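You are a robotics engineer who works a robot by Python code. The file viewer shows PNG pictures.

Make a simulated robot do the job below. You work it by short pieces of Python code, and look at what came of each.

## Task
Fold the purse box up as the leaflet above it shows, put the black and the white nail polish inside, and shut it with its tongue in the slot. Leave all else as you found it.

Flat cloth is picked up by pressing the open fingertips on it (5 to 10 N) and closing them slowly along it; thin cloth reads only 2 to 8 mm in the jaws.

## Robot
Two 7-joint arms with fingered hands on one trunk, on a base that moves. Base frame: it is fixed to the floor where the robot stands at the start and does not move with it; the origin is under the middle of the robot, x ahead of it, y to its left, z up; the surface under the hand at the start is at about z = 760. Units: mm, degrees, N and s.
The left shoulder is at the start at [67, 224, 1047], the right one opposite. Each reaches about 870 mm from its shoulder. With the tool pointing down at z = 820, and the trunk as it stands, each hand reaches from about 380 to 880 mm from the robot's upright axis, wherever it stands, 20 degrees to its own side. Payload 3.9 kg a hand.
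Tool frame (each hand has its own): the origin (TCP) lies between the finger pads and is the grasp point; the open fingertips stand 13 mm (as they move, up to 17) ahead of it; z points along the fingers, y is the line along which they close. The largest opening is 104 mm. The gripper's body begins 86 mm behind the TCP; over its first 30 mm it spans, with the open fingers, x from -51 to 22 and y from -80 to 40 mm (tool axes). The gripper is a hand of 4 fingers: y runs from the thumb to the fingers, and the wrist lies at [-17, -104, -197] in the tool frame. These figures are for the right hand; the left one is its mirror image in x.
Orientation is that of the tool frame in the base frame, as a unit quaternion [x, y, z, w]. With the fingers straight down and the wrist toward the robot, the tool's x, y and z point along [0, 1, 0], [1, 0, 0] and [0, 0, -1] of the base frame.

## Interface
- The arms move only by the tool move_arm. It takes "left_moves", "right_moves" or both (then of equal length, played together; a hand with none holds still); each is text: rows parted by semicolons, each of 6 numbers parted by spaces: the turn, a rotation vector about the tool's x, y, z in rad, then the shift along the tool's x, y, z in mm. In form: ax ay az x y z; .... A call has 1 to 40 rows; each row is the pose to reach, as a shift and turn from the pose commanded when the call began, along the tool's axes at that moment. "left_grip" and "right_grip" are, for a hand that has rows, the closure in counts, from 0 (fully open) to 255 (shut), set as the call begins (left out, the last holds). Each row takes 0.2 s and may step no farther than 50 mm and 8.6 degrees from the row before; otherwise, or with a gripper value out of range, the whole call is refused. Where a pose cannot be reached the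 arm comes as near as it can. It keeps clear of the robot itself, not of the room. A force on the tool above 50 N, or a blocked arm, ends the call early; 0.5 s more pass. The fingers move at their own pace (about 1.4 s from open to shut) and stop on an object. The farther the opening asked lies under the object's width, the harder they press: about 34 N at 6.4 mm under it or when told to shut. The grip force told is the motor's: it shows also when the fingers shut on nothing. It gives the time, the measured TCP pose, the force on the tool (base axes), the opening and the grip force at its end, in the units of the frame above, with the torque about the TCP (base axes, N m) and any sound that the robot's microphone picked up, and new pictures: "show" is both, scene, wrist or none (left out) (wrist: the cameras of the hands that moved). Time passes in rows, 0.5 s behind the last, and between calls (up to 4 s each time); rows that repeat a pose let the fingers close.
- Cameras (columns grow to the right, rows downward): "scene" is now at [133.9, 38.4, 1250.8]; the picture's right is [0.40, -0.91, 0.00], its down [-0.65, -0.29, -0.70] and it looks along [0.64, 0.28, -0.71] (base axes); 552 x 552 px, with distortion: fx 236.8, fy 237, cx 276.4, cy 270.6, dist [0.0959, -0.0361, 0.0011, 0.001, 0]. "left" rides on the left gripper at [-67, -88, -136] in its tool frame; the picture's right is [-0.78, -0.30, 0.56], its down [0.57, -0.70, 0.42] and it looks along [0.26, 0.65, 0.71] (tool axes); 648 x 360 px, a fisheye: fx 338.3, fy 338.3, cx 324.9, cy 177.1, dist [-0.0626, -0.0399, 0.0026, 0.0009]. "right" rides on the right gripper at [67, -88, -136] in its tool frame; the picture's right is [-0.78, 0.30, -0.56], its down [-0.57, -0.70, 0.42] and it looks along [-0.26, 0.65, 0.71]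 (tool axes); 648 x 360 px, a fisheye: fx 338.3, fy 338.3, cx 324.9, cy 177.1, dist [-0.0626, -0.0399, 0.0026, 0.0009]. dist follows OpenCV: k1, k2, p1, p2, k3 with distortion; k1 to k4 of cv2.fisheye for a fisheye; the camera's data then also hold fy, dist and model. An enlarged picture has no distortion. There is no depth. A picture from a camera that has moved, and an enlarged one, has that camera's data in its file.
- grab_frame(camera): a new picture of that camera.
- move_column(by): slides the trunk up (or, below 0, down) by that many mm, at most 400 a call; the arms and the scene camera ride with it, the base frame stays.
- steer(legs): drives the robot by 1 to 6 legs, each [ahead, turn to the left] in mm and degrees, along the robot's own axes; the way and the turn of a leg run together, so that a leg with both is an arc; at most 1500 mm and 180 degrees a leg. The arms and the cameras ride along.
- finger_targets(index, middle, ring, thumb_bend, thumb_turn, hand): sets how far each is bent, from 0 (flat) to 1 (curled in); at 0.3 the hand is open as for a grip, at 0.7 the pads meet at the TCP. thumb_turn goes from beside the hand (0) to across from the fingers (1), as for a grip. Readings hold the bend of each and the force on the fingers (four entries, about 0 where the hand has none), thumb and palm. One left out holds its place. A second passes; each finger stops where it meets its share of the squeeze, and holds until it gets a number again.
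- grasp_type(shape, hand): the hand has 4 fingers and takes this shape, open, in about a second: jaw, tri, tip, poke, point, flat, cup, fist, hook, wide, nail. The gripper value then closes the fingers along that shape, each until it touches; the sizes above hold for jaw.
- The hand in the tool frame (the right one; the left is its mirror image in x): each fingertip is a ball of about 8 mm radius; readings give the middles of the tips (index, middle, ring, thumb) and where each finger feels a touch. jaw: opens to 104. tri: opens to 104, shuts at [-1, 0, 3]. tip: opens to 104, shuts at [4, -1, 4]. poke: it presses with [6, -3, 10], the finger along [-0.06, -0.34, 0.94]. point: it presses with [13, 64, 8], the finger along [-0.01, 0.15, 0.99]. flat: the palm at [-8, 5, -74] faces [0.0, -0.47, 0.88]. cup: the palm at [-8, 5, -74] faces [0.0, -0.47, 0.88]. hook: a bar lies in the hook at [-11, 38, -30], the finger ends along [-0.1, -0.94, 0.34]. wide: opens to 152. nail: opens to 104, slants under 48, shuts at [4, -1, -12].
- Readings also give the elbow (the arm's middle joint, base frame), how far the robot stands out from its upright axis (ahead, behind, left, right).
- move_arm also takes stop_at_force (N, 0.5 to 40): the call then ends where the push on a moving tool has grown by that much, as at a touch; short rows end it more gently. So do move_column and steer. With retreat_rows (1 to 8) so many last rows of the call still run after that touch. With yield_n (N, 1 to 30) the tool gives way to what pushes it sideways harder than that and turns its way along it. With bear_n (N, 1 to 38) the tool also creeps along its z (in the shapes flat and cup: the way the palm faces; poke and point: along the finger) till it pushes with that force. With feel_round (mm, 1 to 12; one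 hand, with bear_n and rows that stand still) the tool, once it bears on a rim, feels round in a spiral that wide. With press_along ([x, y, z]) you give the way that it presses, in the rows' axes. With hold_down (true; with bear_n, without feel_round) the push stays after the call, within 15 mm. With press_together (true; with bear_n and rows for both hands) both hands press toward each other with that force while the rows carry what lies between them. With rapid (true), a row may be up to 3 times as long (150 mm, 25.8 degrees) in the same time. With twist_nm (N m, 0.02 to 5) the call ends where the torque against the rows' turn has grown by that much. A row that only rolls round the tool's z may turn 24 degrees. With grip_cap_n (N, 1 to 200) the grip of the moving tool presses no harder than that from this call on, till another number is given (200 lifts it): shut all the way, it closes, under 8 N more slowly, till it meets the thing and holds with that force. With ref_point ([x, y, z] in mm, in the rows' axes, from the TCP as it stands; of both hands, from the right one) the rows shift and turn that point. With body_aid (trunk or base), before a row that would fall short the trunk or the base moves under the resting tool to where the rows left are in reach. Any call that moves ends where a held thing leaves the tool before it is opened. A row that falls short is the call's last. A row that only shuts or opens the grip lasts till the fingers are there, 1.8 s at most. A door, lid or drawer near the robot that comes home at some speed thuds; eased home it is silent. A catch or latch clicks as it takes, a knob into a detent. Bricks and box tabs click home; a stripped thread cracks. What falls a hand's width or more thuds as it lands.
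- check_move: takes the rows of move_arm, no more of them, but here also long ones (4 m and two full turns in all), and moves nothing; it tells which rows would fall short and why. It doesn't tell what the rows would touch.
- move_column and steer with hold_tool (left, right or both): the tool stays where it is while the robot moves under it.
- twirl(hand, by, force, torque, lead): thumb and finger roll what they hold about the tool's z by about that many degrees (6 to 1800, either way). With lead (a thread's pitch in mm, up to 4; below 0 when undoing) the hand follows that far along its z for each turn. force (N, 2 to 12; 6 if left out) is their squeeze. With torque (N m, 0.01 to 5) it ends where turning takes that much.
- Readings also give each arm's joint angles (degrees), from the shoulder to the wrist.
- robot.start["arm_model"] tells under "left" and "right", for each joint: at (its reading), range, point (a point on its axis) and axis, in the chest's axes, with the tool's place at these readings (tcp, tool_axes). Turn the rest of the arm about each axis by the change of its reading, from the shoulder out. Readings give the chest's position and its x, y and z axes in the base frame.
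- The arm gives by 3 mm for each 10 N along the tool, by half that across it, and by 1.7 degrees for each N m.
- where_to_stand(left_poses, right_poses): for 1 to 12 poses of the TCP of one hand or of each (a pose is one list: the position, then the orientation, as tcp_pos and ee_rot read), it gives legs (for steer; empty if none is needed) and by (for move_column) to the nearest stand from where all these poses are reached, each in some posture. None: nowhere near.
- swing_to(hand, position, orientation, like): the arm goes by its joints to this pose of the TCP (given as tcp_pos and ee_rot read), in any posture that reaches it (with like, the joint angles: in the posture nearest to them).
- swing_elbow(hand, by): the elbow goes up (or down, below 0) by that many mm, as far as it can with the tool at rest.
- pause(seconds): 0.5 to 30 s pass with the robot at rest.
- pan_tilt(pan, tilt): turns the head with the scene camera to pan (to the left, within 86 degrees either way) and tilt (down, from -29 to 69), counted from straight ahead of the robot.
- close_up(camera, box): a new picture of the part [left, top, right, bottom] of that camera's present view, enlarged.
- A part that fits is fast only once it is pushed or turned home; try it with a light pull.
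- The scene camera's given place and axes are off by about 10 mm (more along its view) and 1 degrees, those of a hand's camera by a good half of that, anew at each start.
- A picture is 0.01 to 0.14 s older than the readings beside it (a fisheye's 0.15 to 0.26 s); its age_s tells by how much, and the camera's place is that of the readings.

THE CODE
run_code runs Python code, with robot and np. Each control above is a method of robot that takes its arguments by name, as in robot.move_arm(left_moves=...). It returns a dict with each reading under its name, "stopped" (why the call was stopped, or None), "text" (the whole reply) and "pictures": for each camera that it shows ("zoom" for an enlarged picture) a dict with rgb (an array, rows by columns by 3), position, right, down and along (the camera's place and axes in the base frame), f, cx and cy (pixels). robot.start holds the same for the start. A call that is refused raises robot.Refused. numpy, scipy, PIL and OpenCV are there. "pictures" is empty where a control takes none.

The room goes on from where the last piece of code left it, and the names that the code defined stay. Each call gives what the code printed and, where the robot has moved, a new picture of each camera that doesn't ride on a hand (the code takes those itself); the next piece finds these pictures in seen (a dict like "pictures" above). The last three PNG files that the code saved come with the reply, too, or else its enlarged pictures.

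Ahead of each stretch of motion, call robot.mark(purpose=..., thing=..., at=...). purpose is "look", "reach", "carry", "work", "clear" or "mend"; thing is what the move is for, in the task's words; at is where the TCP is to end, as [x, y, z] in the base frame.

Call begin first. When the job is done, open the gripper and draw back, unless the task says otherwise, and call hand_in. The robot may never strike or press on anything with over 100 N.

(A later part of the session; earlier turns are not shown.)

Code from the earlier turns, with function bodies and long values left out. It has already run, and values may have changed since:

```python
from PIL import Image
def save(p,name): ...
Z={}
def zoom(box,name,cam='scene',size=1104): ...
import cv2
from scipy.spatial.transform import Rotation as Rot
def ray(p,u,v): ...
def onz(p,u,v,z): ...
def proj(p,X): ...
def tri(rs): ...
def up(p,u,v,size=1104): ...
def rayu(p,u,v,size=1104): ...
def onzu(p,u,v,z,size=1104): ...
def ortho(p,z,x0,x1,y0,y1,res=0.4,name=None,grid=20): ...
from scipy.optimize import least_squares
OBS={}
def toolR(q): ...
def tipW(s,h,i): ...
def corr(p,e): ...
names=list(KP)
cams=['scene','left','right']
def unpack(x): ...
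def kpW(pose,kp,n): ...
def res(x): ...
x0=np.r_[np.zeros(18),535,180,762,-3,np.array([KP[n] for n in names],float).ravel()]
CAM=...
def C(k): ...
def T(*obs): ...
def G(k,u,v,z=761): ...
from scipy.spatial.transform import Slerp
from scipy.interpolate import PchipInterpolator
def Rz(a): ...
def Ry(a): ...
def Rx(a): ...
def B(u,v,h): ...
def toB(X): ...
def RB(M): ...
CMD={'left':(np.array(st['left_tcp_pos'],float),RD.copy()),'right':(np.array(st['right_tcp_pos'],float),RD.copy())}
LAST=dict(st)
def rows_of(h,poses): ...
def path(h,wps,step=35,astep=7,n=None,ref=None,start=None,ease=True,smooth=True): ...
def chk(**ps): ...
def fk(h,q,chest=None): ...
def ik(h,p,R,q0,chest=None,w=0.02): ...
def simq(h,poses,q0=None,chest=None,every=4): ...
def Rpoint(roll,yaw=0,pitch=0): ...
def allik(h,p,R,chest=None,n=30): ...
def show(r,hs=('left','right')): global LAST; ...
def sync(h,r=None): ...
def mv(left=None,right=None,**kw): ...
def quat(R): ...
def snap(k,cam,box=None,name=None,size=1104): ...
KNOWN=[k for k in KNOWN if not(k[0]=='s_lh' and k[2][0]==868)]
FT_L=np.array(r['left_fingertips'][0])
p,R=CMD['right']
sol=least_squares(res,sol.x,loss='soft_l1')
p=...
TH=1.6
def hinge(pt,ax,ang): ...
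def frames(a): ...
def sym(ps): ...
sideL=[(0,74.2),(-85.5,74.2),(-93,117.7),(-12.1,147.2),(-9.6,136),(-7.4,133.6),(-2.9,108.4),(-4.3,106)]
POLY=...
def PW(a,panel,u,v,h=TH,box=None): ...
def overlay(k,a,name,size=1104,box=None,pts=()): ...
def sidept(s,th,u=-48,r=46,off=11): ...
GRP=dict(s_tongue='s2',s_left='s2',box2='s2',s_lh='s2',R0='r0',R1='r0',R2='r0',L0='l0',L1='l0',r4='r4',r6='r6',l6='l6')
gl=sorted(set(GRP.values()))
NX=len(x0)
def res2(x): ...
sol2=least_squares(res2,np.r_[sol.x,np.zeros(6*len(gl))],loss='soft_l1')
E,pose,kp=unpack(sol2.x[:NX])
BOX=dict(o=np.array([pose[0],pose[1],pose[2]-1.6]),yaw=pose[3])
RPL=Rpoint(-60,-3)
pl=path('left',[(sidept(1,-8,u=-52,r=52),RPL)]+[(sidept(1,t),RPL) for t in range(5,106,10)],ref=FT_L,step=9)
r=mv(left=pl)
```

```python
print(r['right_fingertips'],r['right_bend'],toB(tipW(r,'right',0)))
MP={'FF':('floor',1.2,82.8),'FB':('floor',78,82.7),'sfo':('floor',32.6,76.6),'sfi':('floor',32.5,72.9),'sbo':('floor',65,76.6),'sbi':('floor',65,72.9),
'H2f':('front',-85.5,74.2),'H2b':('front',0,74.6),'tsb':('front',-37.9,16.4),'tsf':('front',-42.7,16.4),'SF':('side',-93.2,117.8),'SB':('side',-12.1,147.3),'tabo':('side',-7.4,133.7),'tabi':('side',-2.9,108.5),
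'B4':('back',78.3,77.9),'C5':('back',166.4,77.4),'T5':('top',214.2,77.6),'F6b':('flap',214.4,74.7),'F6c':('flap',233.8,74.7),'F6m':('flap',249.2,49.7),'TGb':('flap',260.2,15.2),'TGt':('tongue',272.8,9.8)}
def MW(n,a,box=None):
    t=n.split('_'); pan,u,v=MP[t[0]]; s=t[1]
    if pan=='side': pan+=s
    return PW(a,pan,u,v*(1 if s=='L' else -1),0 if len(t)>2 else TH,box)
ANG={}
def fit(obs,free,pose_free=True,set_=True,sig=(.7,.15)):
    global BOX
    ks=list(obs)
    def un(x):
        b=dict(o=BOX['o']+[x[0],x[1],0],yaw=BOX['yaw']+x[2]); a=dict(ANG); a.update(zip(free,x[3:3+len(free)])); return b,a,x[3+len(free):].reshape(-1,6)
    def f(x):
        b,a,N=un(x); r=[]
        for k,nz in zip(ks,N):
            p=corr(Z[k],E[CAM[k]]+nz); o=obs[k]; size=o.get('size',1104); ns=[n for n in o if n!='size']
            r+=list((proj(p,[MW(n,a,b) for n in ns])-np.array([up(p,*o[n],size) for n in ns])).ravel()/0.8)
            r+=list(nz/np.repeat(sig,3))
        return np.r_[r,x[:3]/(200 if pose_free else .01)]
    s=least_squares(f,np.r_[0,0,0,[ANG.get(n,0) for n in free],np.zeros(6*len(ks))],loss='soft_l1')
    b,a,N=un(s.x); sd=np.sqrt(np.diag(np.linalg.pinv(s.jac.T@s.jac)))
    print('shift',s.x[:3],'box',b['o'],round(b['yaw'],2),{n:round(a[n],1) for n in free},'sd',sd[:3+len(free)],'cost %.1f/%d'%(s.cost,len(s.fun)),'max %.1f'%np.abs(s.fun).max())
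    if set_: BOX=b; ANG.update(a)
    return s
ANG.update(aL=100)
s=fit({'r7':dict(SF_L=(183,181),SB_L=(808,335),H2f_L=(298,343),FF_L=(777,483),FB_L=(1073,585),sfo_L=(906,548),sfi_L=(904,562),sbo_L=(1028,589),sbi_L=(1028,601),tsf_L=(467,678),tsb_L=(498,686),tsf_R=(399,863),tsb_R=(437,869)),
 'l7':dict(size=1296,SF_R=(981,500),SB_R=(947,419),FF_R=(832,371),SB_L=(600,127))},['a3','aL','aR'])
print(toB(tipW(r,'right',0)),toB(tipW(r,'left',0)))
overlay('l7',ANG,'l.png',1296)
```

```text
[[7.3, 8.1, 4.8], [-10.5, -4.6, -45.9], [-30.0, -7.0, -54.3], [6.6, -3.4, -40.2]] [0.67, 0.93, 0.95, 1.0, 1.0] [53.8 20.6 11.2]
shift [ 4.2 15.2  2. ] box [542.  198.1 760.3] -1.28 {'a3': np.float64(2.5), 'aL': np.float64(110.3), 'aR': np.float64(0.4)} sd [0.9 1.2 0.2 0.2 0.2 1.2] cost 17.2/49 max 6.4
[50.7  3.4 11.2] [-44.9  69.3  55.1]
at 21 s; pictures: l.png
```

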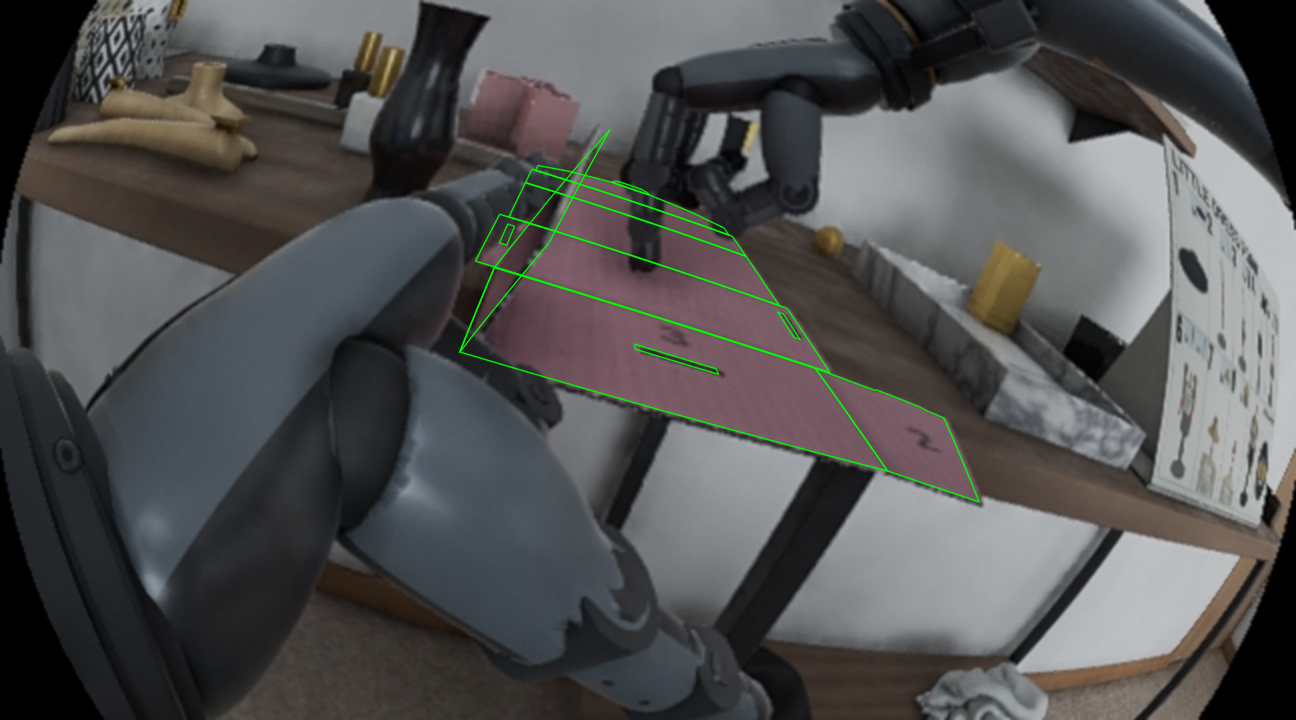

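```python
def path(h,wps,step=35,astep=7,n=None,ref=None,start=None,ease=True,smooth=True):
    ref=np.zeros(3) if ref is None else np.array(ref,float)
    p0,R0_=start or CMD[h]
    P=np.array([p0+R0_@ref]+[np.array(w[0],float) for w in wps]); Rs=Rot.from_matrix(np.array([R0_]+[w[1] for w in wps]))
    tc=P-Rs.apply(ref)
    stp=np.array([w[2] if len(w)>2 else step for w in wps],float)
    d=np.maximum(np.maximum(np.linalg.norm(np.diff(P,axis=0),axis=1),np.linalg.norm(np.diff(tc,axis=0),axis=1))/stp,np.degrees((Rs[:-1].inv()*Rs[1:]).magnitude())/astep)+1e-4
    s=np.r_[0,np.cumsum(d)]; sl=Slerp(s,Rs)
    fp=PchipInterpolator(s,P) if smooth and len(P)>2 else (lambda t:np.stack([np.interp(t,s,P[:,i]) for i in range(3)],1))
    N=n or int(np.ceil(s[-1]+(2 if ease else 0)))
    while True:
        w=np.ones(N)
        if ease and N>=4: w[0]=0.5; w[-1]=0.1; w[-2]=0.5
        t=np.clip(np.cumsum(w)/w.sum()*s[-1],0,s[-1]); RR=sl(t); PP=fp(t)-RR.apply(ref)
        out=[(PP[i],RR[i].as_matrix()) for i in range(N)]
        al=[(p0,R0_)]+out
        ok=all(np.linalg.norm(a[0]-b[0])<49 and np.degrees(Rot.from_matrix(a[1].T@b[1]).magnitude())<8.5 for a,b in zip(al,al[1:]))
        if ok: return out
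        if n: print('path too coarse'); return out
        N+=1
pl=path('left',[(B(-50,86,54),RPL),(B(-60,100,50),RPL)],ref=FT_L,step=10)
robot.mark(purpose='clear',thing='purse box (left side flap 2)',at=pl[-1][0].tolist())
r=mv(left=pl); show(r,('right',))
snap('r8','right',[90,20,350,280],'z0.png');_=snap('l8','left',[250,30,510,290],'z1.png')
```

```text
t 22.5 stopped: None
left tcp [405.6 260.7 763. ] off cmd [-1.3  2.1 -0.1] 0.2 deg F [-0.2, 0.1, 1.0] M [-0.02, 0.01, -0.04] w 143.6 ff [0.0, 0.0, 0.0, 0.1, 0.0, 0.1] q [-39  15  16 137  84 -45   4]
  > right_touch: [[1.2, -6.5, 8.0], -, -, -]
  > left joints allow a turn about the tool's z of: [190.0, -30.0]
t 22.5 stopped: None
right tcp [597.  189.1 769.3] off cmd [-0.2 -0.8  0.6] 0.2 deg F [1.8, 2.3, 7.3] M [-0.03, -0.01, 0.03] w 0.0 ff [7.0, 0.1, 0.0, 0.0, 0.1, 0.0] q [ 87  15 -84  65 100 -43  -5]
  > right_touch: [[1.2, -6.5, 8.0], -, -, -]
  > left joints allow a turn about the tool's z of: [190.0, -30.0]
at 23 s; pictures: scene, z0.png, z1.png
```

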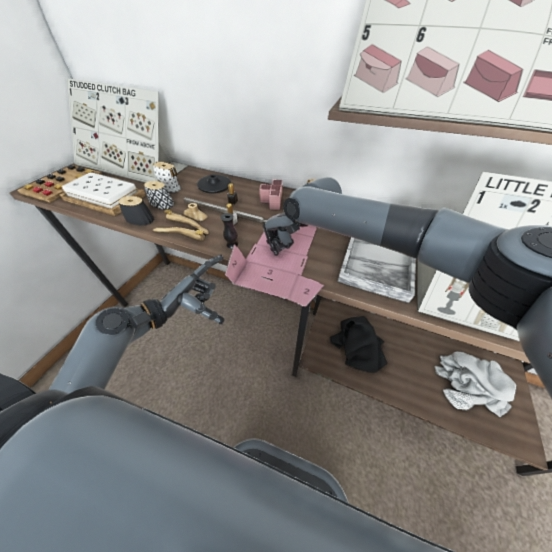

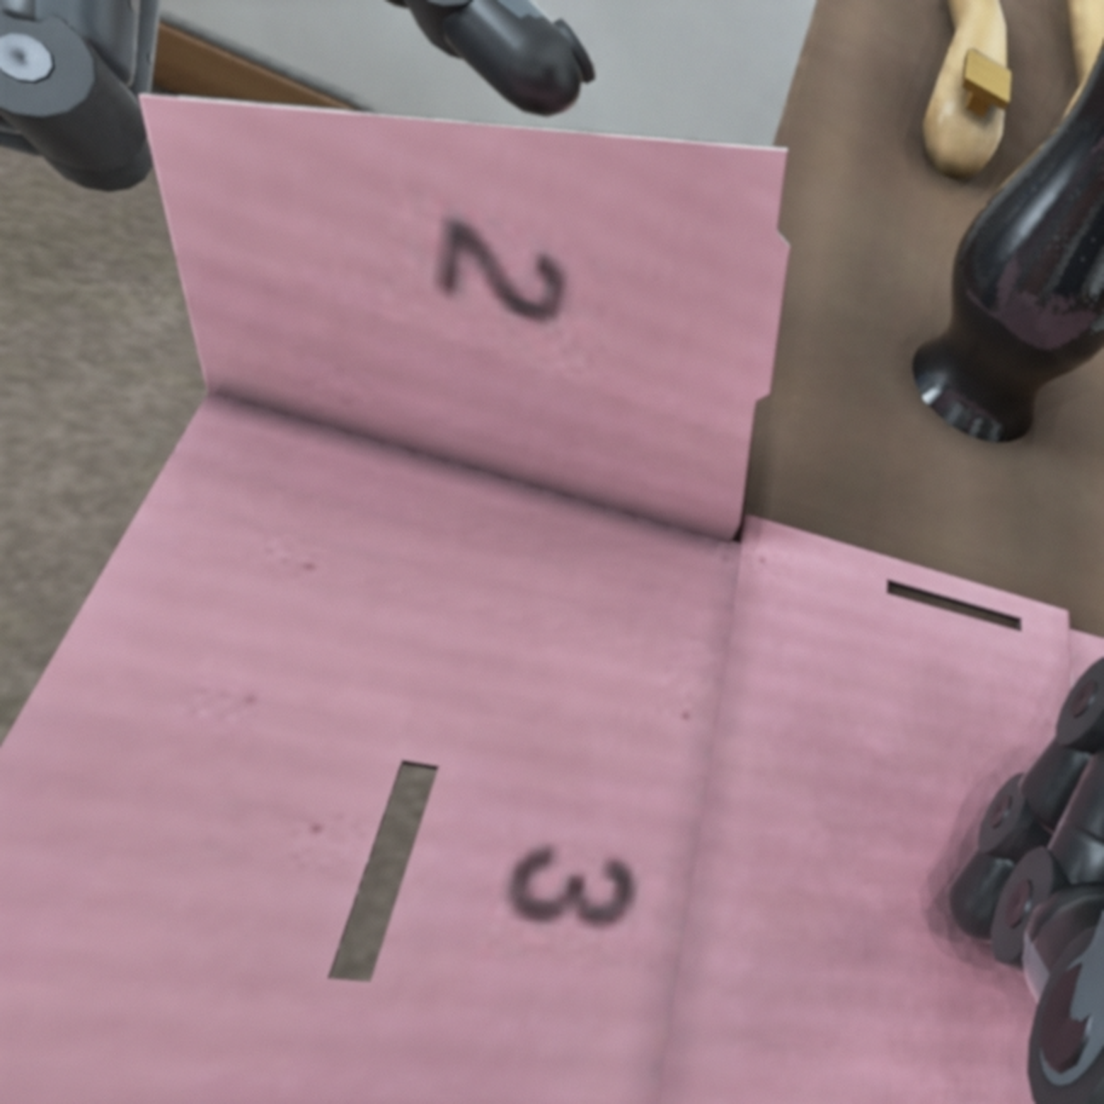

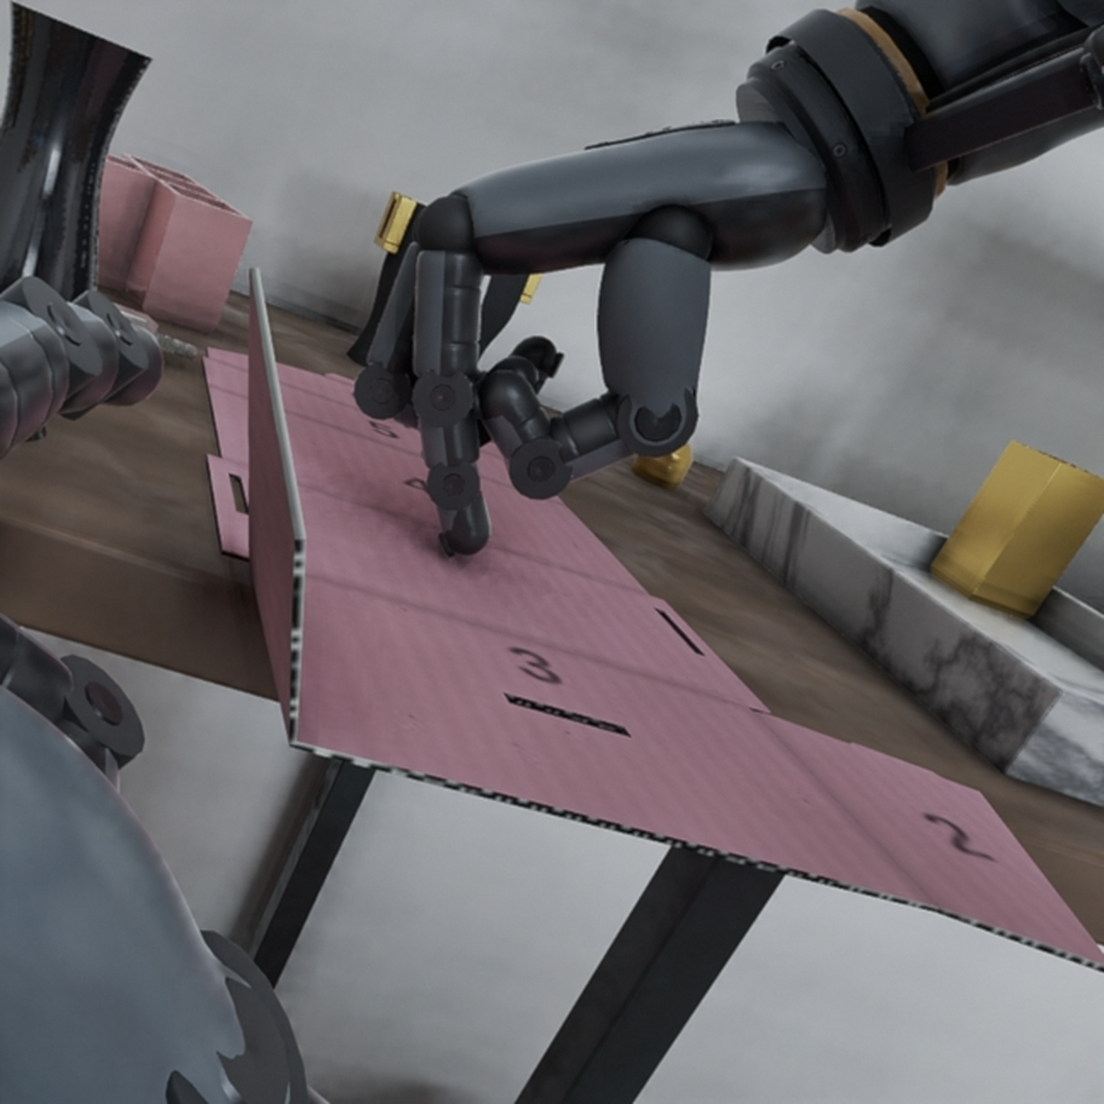

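```python
print(r['right_fingertips'],r['right_bend'],r['right_shape'],r['right_gripper_force'])
ANG.update(aL=75)
s=fit({'r8':dict(SF_L=(139,97),SB_L=(787,151),H2f_L=(208,392),FF_L=(747,515),FB_L=(1068,610),sfo_L=(888,579),sfi_L=(887,593),sbo_L=(1021,618),sbi_L=(1021,631),tsf_L=(402,760),tsb_L=(439,765),tsf_R=(327,978),tsb_R=(371,981),tabo_L=(790,244),tabi_L=(771,393)),
 'l8':dict(SF_L=(305,540),SB_L=(257,268),H2f_L=(298,740),FB_L=(207,454),FF_L=(221,551),FF_R=(769,711),SB_R=(980,791),tsf_L=(508,700),tsf_R=(631,736),sbo_R=(664,609),sfo_R=(705,655),FB_R=(667,598))},['a3','aL','aR'])
print(s.fun.round(1))
print(toB(tipW(r,'right',0)),toB(tipW(r,'left',0)))
overlay('l8',ANG,'l.png')
```

```text
[[5.9, -8.2, -0.9], [-10.5, -4.6, -45.9], [-30.0, -7.0, -54.3], [6.6, -3.4, -40.2]] [0.74, 0.93, 0.95, 1.0, 1.0] poke 0.1
shift [ -4.4 -18.1   1.9] box [537.6 180.  760.3] 0.61 {'a3': np.float64(0.4), 'aL': np.float64(70.5), 'aR': np.float64(-0.5)} sd [0.8 0.9 0.2 0.2 0.4 0.7] cost 31.9/69 max 3.7
[ 0.1 -3.4  0.5 -3.7  2.3  1.8 -1.1 -0.3 -0.3  0.8 -0.4  0.7 -0.6  0.4 -0.8  0.1 -0.5  0.3  0.7  0.2 -0.3  1.1  1.2 -0.2 -0.7  0.3  0.1 -0.5  0.2 -3.1  0.3
 -0.7 -1.7  0.2 -1.6  0.9  0.  -2.6  1.6 -1.1 -1.5  1.5  0.7  0.9  1.1 -0.1  1.8  0.1 -2.4 -0.9 -0.1  2.2 -0.5  0.5 -0.3  0.3  0.5 -0.3 -2.6 -0.1 -0.1  0.2
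  0.3 -0.7 -1.4  2.9 -0.  -0.1  0. ]
[51.1  3.  10.7] [-54.5 122.   50.9]
at 23 s; pictures: l.png
```

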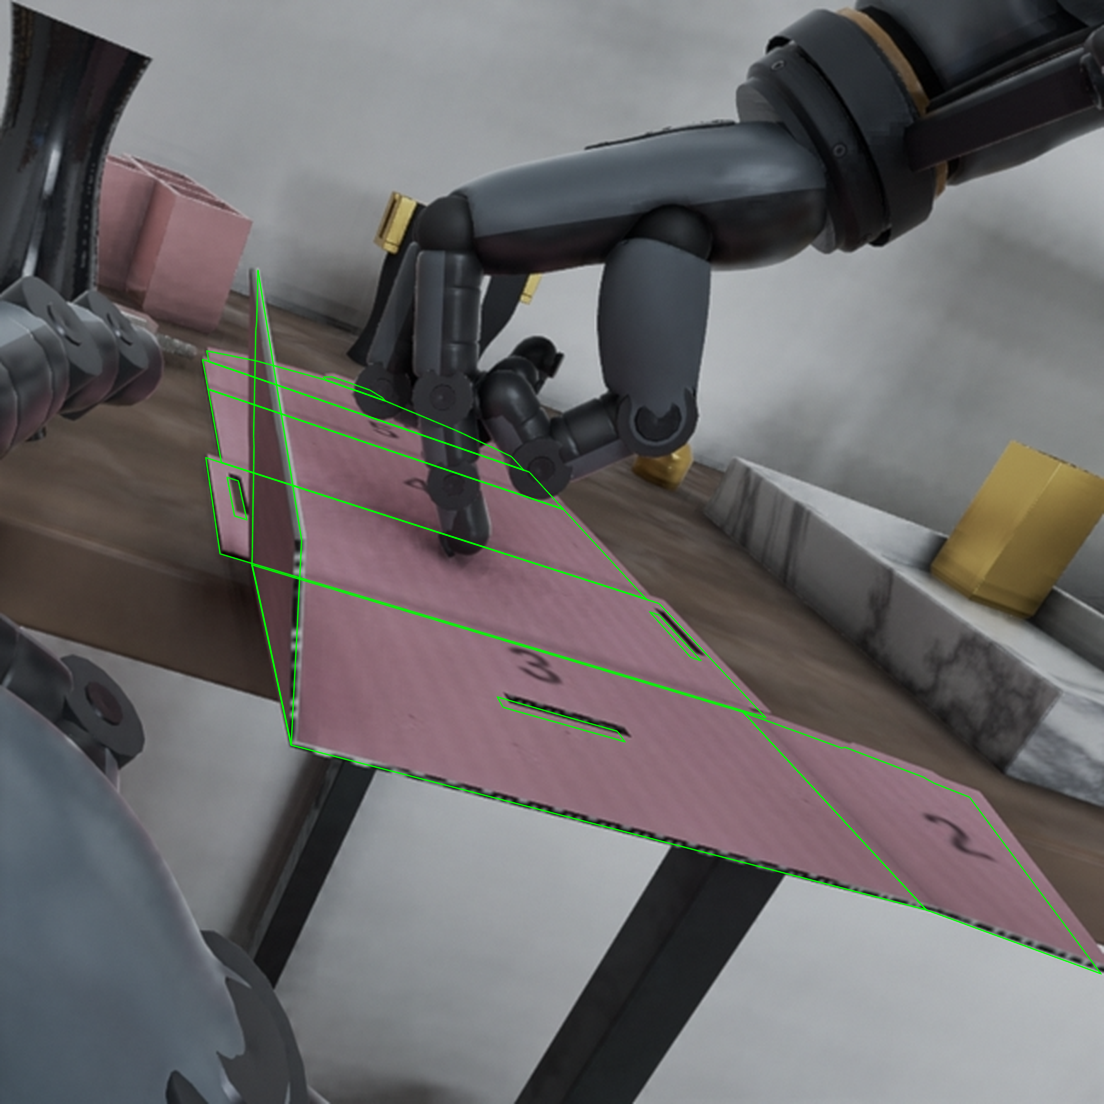

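```python
def sidept(s,th,u=-47,r=44,off=13):
    t=np.radians(th)
    return B(u,s*(74.2+r*np.cos(t)+off*np.sin(t)),TH+r*np.sin(t)-off*np.cos(t))
RPL=Rpoint(-60,-5)
pl=path('left',[(sidept(1,t),RPL) for t in (70,85,100,115,130)],ref=FT_L,step=10)
_=chk(left=pl)
robot.mark(purpose='work',thing='purse box (crease left side flap 2)',at=pl[-1][0].tolist())
r=mv(left=pl); show(r,('right',)); print(r['right_fingertips'][0],toB(tipW(r,'left',0)))
snap('r9','right',[90,20,350,280],'z0.png');_=snap('l9','left',[200,30,460,290],'z1.png')
```

```text
every row is in reach
left fingertips at the last pose, as now bent (base frame): [[490.0, 236.0, 804.0], [385.0, 241.0, 770.0], [381.0, 253.0, 755.0], [360.0, 172.0, 742.0]]
t 25.1 stopped: None
left tcp [413.9 192.6 758.3] off cmd [-0.1  0.5  1.6] 0.2 deg F [-0.5, 0.1, 0.1] M [-0.02, -0.02, 0.07] w 146.3 ff [0.5, 0.1, 0.0, 0.0, 0.1, 0.1] q [-41  13   0 140  66 -35  11]
  > left_touch: [[-17.0, 94.9, -19.8], -, -, -]
  > right_touch: [[1.6, -8.3, 6.4], -, -, -]
  > left joints allow a turn about the tool's z of: [200.0, -20.0]
t 25.1 stopped: None
right tcp [596.9 188.6 768.8] off cmd [-0.3 -1.3  0.1] 0.2 deg F [-0.3, 1.2, 7.4] M [-0.02, 0.03, -0.03] w 0.0 ff [6.5, 0.0, 0.1, 0.1, 0.0, 0.1] q [ 87  15 -84  65 100 -44  -5]
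  > left_touch: [[-17.0, 94.9, -19.8], -, -, -]
  > right_touch: [[1.6, -8.3, 6.4], -, -, -]
  > left joints allow a turn about the tool's z of: [200.0, -20.0]
[5.7, -8.2, -0.9] [-45.4  59.4  48.5]
at 26 s; pictures: scene, z0.png, z1.png
```

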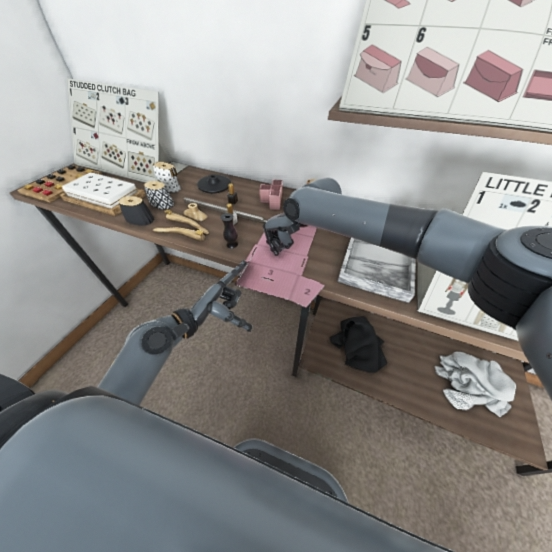

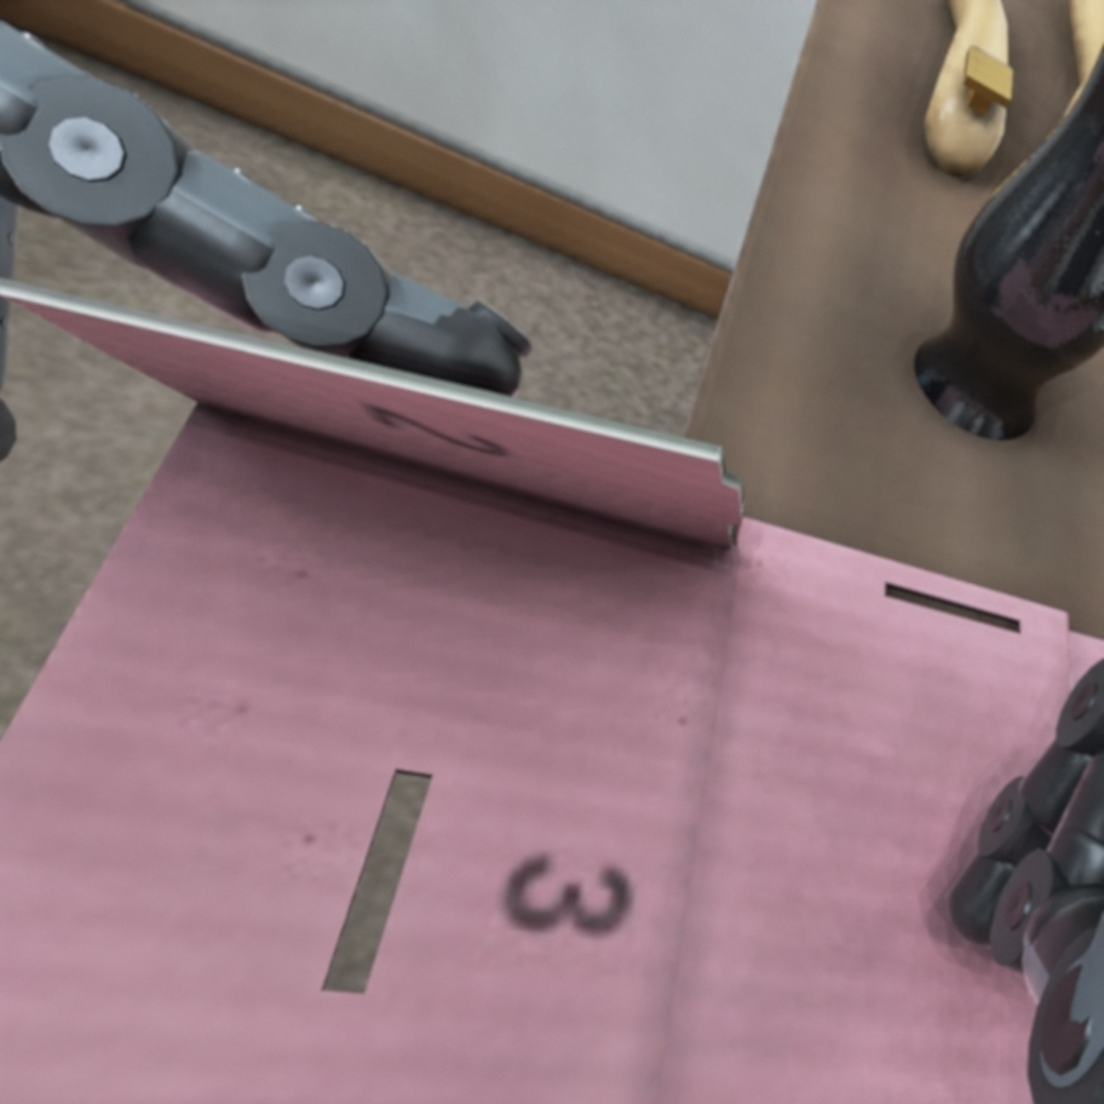

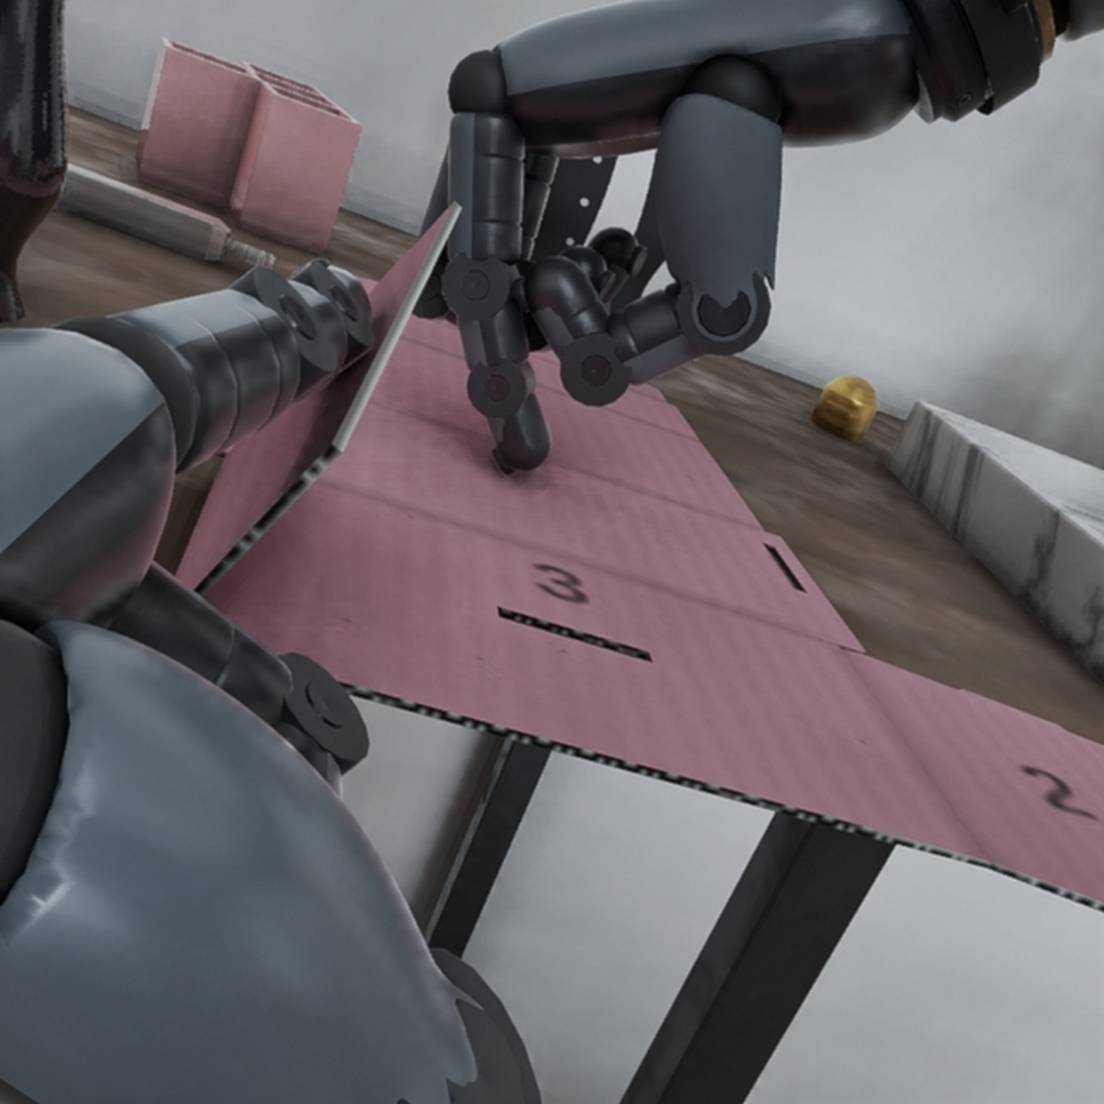

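```python
ANG.update(aL=125)
O9={'r9':dict(SB_L=(719,460),H2f_L=(197,401),FB_L=(1067,613),sfo_L=(886,582),sfi_L=(885,596),sbo_L=(1020,621),sbi_L=(1020,633),tsf_L=(396,768),tsb_L=(433,774),tsf_R=(321,990),tsb_R=(365,993)),
 'l9':dict(SF_L=(343,452),SB_L=(462,207),FF_R=(866,652),tsb_L=(498,606),tsf_R=(652,661),sbo_R=(775,546),sfo_R=(806,592),FB_R=(781,536))}
s=fit(O9,['a3','aL']); print(s.fun.round(1))
overlay('l9',ANG,'l.png')
```

```text
shift [-1.2 -1.7  0. ] box [536.4 178.3 760.3] 0.65 {'a3': np.float64(-0.3), 'aL': np.float64(117.3)} sd [0.9 1.2 0.2 0.3 1.4] cost 57.0/53 max 19.8
[  2.1 -19.8   3.5   0.2   0.2  -0.1  -0.1   0.1  -0.3  -0.1  -0.4  -0.6  -0.1   0.4  -0.    0.7  -0.6   0.5   0.   -0.1  -1.5   0.1  -0.1  -2.5  -2.1  -0.7
  -0.3   0.8   0.6  -0.    9.5   3.7   0.9   0.2  -6.9  -0.7  -3.7   1.   -0.9  -0.6   0.5  -0.3  -0.4  -0.9  -0.    0.7   6.5   0.2  -1.1   0.4  -0.   -0.
   0. ]
at 26 s; pictures: l.png
```

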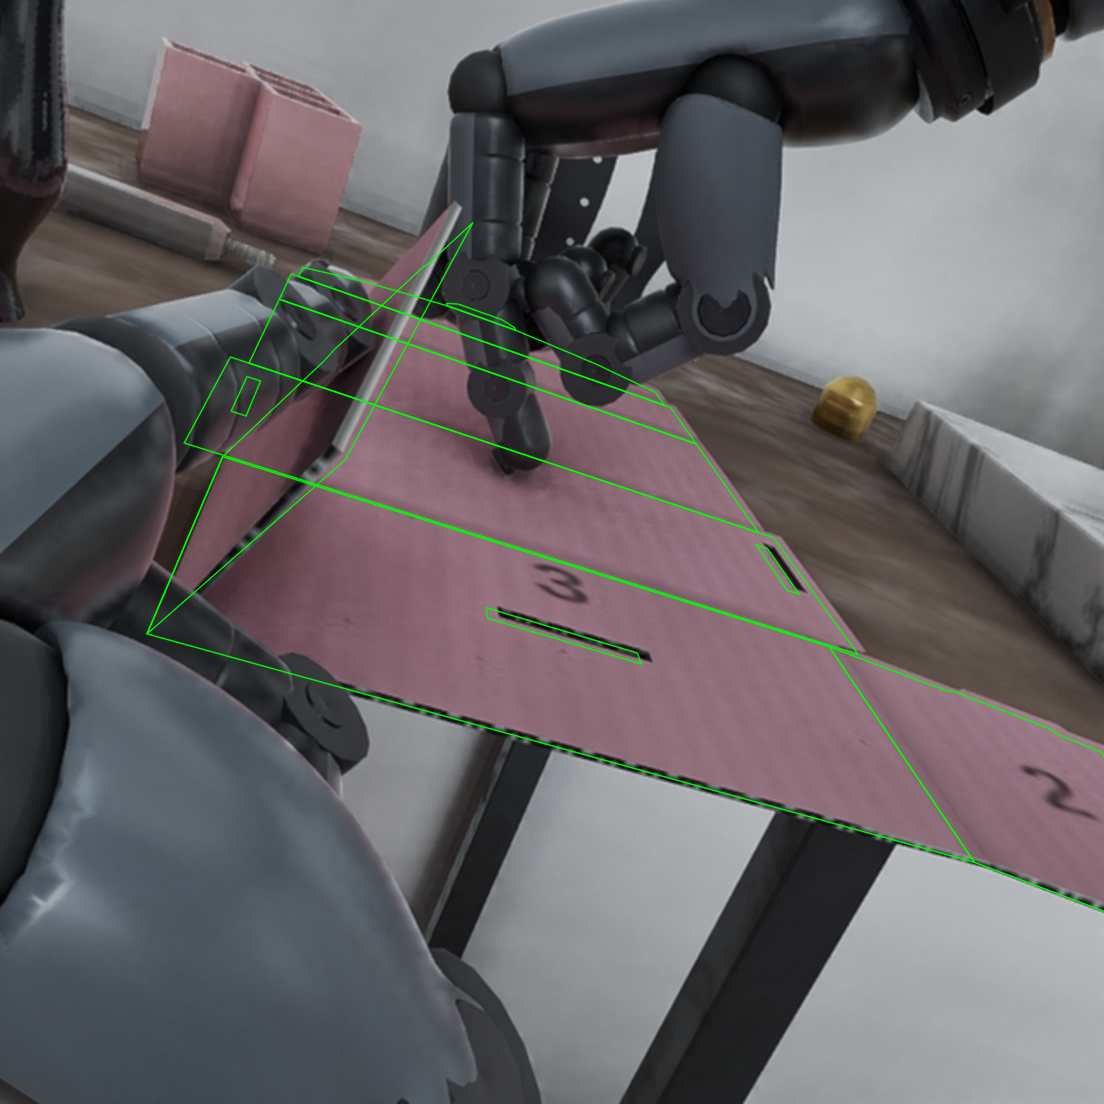

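```python
HP=dict(v2=74.2,h2=1.6,u3=0.5,h3=1.6,u4=78.2,u5=166.3,u6=214.2,ut=260.2)
def frames(a,H=None):
    H=H or HP; F={'floor':np.eye(4)}; hh=H['h2']
    F['front']=hinge([H['u3'],0,hh],[0,1,0],a.get('a3',0))
    F['sideL']=F['front']@hinge([0,H['v2'],hh],[1,0,0],a.get('aL',0))
    F['sideR']=F['front']@hinge([0,-H['v2'],hh],[-1,0,0],a.get('aR',0))
    F['back']=hinge([H['u4'],0,hh],[0,-1,0],a.get('a4',0))
    F['top']=F['back']@hinge([H['u5'],0,hh],[0,-1,0],a.get('a5',0))
    F['flap']=F['top']@hinge([H['u6'],0,hh],[0,-1,0],a.get('a6',0))
    F['tongue']=F['flap']@hinge([H['ut'],0,hh],[0,-1,0],a.get('at',0))
    return F
MP['tabo']=('side',-7.4,133.7)
O7={'r7':dict(SF_L=(183,181),SB_L=(808,335),H2f_L=(298,343),FF_L=(777,483),FB_L=(1073,585),sfo_L=(906,548),sfi_L=(904,562),sbo_L=(1028,589),sbi_L=(1028,601),tsf_L=(467,678),tsb_L=(498,686),tsf_R=(399,863),tsb_R=(437,869)),
 'l7':dict(size=1296,SF_R=(981,500),SB_R=(947,419),FF_R=(832,371),SB_L=(601,128))}
O8={'r8':dict(SF_L=(139,97),SB_L=(787,151),H2f_L=(208,392),FF_L=(747,515),FB_L=(1068,610),sfo_L=(888,579),sfi_L=(887,593),sbo_L=(1021,618),sbi_L=(1021,631),tsf_L=(402,760),tsb_L=(439,765),tsf_R=(327,978),tsb_R=(371,981),tabo_L=(790,244),tabi_L=(771,393)),
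 'l8':dict(SF_L=(305,540),SB_L=(257,268),H2f_L=(298,740),FB_L=(207,454),FF_L=(221,551),FF_R=(769,711),SB_R=(980,791),tsf_L=(508,700),tsf_R=(631,736),sbo_R=(664,609),sfo_R=(705,655),FB_R=(667,598))}
O0={k:o for k,(c,o) in OBS.items() if k not in('r6','l6')}; O6={k:OBS[k][1] for k in('r6','l6')}
STATES=[[O0,[537.9,182.9,-3.27],dict(a3=0)],[O6,[537.9,182.9,-3.27],dict(a3=0)],[O7,[542,198,-1.3],dict(a3=2,aL=110)],[O8,[537.6,180,.6],dict(a3=0,aL=70)],[O9,[536.4,178.3,.6],dict(a3=0,aL=120)]]
def globalba(hfree=('v2','h2'),verbose=True):
    global E
    mn=list(MP); views=[k for S in STATES for k in S[0]]; grp={k:GRP.get(k,k) for k in views}; gl=sorted(set(grp.values()))
    x0=np.r_[np.concatenate([E[c] for c in cams]),np.array([MP[n][1:] for n in mn]).ravel(),[HP[n] for n in hfree],760.2,np.concatenate([np.r_[S[1],list(S[2].values())] for S in STATES]),np.zeros(6*len(gl))]
    def un(x):
        i=18; Ec={c:x[6*j:6*j+6] for j,c in enumerate(cams)}
        K={n:x[i+2*j:i+2*j+2] for j,n in enumerate(mn)}; i+=2*len(mn)
        H=dict(HP); H.update(zip(hfree,x[i:i+len(hfree)])); i+=len(hfree); z=x[i]; i+=1; SS=[]
        for S in STATES:
            SS.append((x[i:i+3],dict(zip(S[2],x[i+3:i+3+len(S[2])])))); i+=3+len(S[2])
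        return Ec,K,H,z,SS,dict(zip(gl,x[i:].reshape(-1,6)))
    def f(x,lab=None):
        Ec,K,H,z,SS,N=un(x); r=[]
        for S,(po,a) in zip(STATES,SS):
            F=frames(a,H); Q=Rz(po[2]); o3=np.array([po[0],po[1],z])
            for k,o in S[0].items():
                p=corr(Z[k],Ec[CAM[k]]+N[grp[k]]); size=o.get('size',1104); ns=[n for n in o if n!='size']; W=[]
                for n in ns:
                    t=n.split('_'); pan=MP[t[0]][0]; pan+=t[1] if pan=='side' else ''
                    W.append(o3+Q@(F[pan]@np.array([K[t[0]][0],K[t[0]][1]*(1 if t[1]=='L' else -1),0 if len(t)>2 else TH,1]))[:3])
                e=(proj(p,W)-np.array([up(p,*o[n],size) for n in ns]))/0.8; r+=list(e.ravel())
                if lab is not None: lab+=[(k,n,ee.round(1).tolist()) for n,ee in zip(ns,e) if np.abs(ee).max()>2]
        for k,c,uv,X in KNOWN:
            own=(k in('L1','L0','R0'))
            p=corr(Z[k],Ec[c]+(0 if own else N[GRP.get(k,k)])); d=np.linalg.norm(X-p['position'])
            r+=list((proj(p,X)[0]-np.array(up(p,*uv)))/(1.8/d*p['f']))
        r+=list(Ec['scene']/np.array([7,7,10,.7,.7,.7]))+list(Ec['left']/np.array([4,4,5,.4,.4,.4]))+list(Ec['right']/np.array([4,4,5,.4,.4,.4]))
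        for g in gl: r+=list(N[g]/np.array([.7,.7,.7,.15,.15,.15]))
        r+=[K['H2b'][0]/0.05,(z-760.1)/0.6]+[(H[n]-HP[n])/2 for n in hfree]
        return np.array(r)
    s=least_squares(f,x0,loss='soft_l1',max_nfev=40); Ec,K,H,z,SS,N=un(s.x); lab=[]; f(s.x,lab)
    print('cost',s.cost,len(s.fun),'z',z); print({c:Ec[c].round(2).tolist() for c in cams}); print({n:K[n].round(1).tolist() for n in mn}); print({n:round(H[n],2) for n in H})
    for po,a in SS: print(po,{n:round(float(v),1) for n,v in a.items()})
    print(lab); print({g:N[g].round(2).tolist() for g in gl})
    E=Ec; HP.update(H)
    for n in mn: MP[n]=(MP[n][0],*K[n])
    for S,(po,a) in zip(STATES,SS): S[1]=list(po); S[2]=a
    return z
zt=globalba()
```

```text
cost 127.24390253881403 500 z 760.2861937303647
{'scene': [5.76, 8.71, -10.81, -0.12, 0.45, 0.26], 'left': [-1.39, 0.04, 5.67, 0.21, -0.0, 0.75], 'right': [2.85, -1.86, -9.13, 0.12, 0.22, 0.4]}
{'FF': [1.4, 83.2], 'FB': [78.3, 83.1], 'sfo': [32.8, 77.0], 'sfi': [32.7, 73.3], 'sbo': [65.4, 77.0], 'sbi': [65.4, 73.4], 'H2f': [-86.2, 74.3], 'H2b': [-0.0, 75.6], 'tsb': [-38.1, 16.5], 'tsf': [-43.0, 16.5], 'SF': [-93.9, 118.3], 'SB': [-12.3, 148.1], 'tabo': [-7.6, 134.8], 'tabi': [-2.9, 109.1], 'B4': [78.7, 78.4], 'C5': [167.3, 77.8], 'T5': [215.4, 78.0], 'F6b': [215.6, 75.1], 'F6c': [235.2, 75.2], 'F6m': [250.6, 50.0], 'TGb': [261.8, 15.2], 'TGt': [274.4, 9.8]}
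{'v2': np.float64(75.14), 'h2': np.float64(0.65), 'u3': 0.5, 'h3': 1.6, 'u4': 78.2, 'u5': 166.3, 'u6': 214.2, 'ut': 260.2}
[538.3 182.5  -3.5] {'a3': 0.1}
[538.1 183.1  -3.4] {'a3': -0.2}
[543.  198.9  -1.4] {'a3': 2.7, 'aL': 109.1}
[538.8 180.    0.5] {'a3': 0.5, 'aL': 70.0}
[536.1 178.    0.7] {'a3': 0.4, 'aL': 116.1}
[('s_tongue', 'F6b_R', [-2.2, -0.6]), ('s_tongue', 'C5_L', [-0.5, 2.2]), ('L0', 'F6c_R', [-4.6, -0.9]), ('r4', 'H2f_R', [0.5, -2.4]), ('r6', 'H2f_L', [-2.3, -0.5]), ('l6', 'FF_L', [4.4, 6.5]), ('l8', 'FF_R', [2.0, 0.3]), ('l8', 'FB_R', [-2.5, 0.4]), ('r9', 'SB_L', [3.9, -18.8]), ('l9', 'SB_L', [4.8, 6.3]), ('l9', 'tsb_L', [-4.1, -1.6])]
{'l0': [-0.07, -0.21, -0.21, 0.03, 0.03, -0.08], 'l6': [-0.53, -0.12, -0.79, 0.03, -0.04, 0.02], 'l7': [0.18, -0.02, 0.19, 0.03, -0.02, 0.02], 'l8': [-0.34, 0.07, -0.17, -0.1, -0.05, 0.11], 'l9': [-0.11, 0.61, 1.41, 0.0, -0.03, 0.01], 'r0': [-0.04, 0.16, 0.8, 0.02, 0.13, -0.0], 'r4': [-0.33, -0.31, 0.48, 0.07, 0.02, 0.04], 'r6': [0.36, 0.91, 0.12, -0.15, 0.06, -0.16], 'r7': [0.16, -0.71, -0.55, 0.14, 0.06, 0.09], 'r8': [0.13, 0.34, -0.08, 0.03, -0.03, -0.04], 'r9': [0.03, -1.02, -1.45, -0.04, -0.24, 0.09], 's2': [0.04, 0.05, -0.04, -0.01, 0.02, 0.01]}
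at 26 s; pictures: none, as the robot has not moved
```

```python
HP.update(v2=75.0,h2=0.8,u4=78.6,u5=167.0,u6=215.2,ut=261.4)
sideL=[(0,75),(-86,75),(-93.8,118.2),(-12.3,148),(-9.8,136.6),(-7.6,134.5),(-2.9,109),(-4.3,106.5)]
POLY=[('floor',sym([(1.3,83.1),(78.3,83.1)])),('floor',[(32.7,77),(65.3,77),(65.3,73.3),(32.7,73.3)]),('floor',[(32.7,-77),(65.3,-77),(65.3,-73.3),(32.7,-73.3)]),
('front',sym([(0,75),(-86,75)])),('front',sym([(-38.1,16.5),(-43,16.5)])),('sideL',sideL),('sideR',[(u,-v) for u,v in sideL]),
('back',sym([(78.6,78.2),(167,77.9)])),('top',sym([(167,77.9),(215.2,77.9)])),('flap',sym([(215.2,75.1),(235,75.1),(250.4,50),(261.4,15.2)])),('tongue',sym([(261.4,15.2),(266.5,15.2),(274.2,9.8)]))]
BOX=dict(o=np.array([536.5,178.2,760.2]),yaw=0.65)
def sidept(s,th,u=-47,r=46,off=9.3):
    t=np.radians(th)
    return B(u,s*(75+r*np.cos(t)+off*np.sin(t)),0.8+r*np.sin(t)-off*np.cos(t))
print(toB(tipW(LAST,'left',0)),toB(sidept(1,117)))
pl=path('left',[(sidept(1,t),RPL) for t in (124,131)],ref=FT_L,step=7)
robot.mark(purpose='work',thing='purse box (crease left side flap 2)',at=pl[-1][0].tolist())
r=mv(left=pl); print(toB(tipW(r,'left',0)))
snap('r10','right',[90,20,350,280],'z0.png');_=snap('l10','left',[200,30,460,290],'z1.png')
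pl=path('left',[(sidept(1,112),RPL),(sidept(1,95,u=-50),RPL),(sidept(1,76,u=-60),RPL)],ref=FT_L,step=14)
robot.mark(purpose='clear',thing='purse box (left side flap 2)',at=pl[-1][0].tolist())
r=mv(left=pl); print(toB(tipW(r,'left',0)))
snap('r11','right',[90,20,350,280]);_=snap('l11','left',[250,30,510,290])
def big(k,size=1104): return np.array(Image.fromarray(Z[k]['rgb']).resize((size,size),Image.LANCZOS))
Image.fromarray(big('l11')).save('z2.png')
```

```text
[-44.3  61.2  48.6] [-47.   62.4  46. ]
t 27.1 stopped: None
left tcp [412.9 187.1 753.1] off cmd [-0.   0.9 -1.5] 0.2 deg F [-0.2, 0.3, 0.0] M [-0.01, -0.01, 0.03] w 137.3 ff [0.8, 0.0, 0.0, 0.0, 0.0, 0.0] q [-41  13  -1 140  65 -34  11]
  > left_touch: [[-13.2, 87.3, -13.0], -, -, -]
  > right_touch: [[1.8, -7.1, 7.1], -, -, -]
  > left joints allow a turn about the tool's z of: [200.0, -20.0]
[-50.   46.5  37.1]
t 29.9 stopped: None
left tcp [398.7 230.2 756.8] off cmd [-0.7  0.9  0.6] 0.2 deg F [-0.1, -0.5, 0.9] M [0.03, -0.01, 0.03] w 143.3 ff [0.1, 0.0, 0.0, 0.0, 0.1, 0.0] q [-43  17   8 140  79 -36   5]
  > right_touch: [[0.6, -8.2, 7.7], -, -, -]
  > left joints allow a turn about the tool's z of: [200.0, -10.0]
[-60.6  96.   43.6]
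at 30 s; pictures: scene, z0.png, z1.png, z2.png
```

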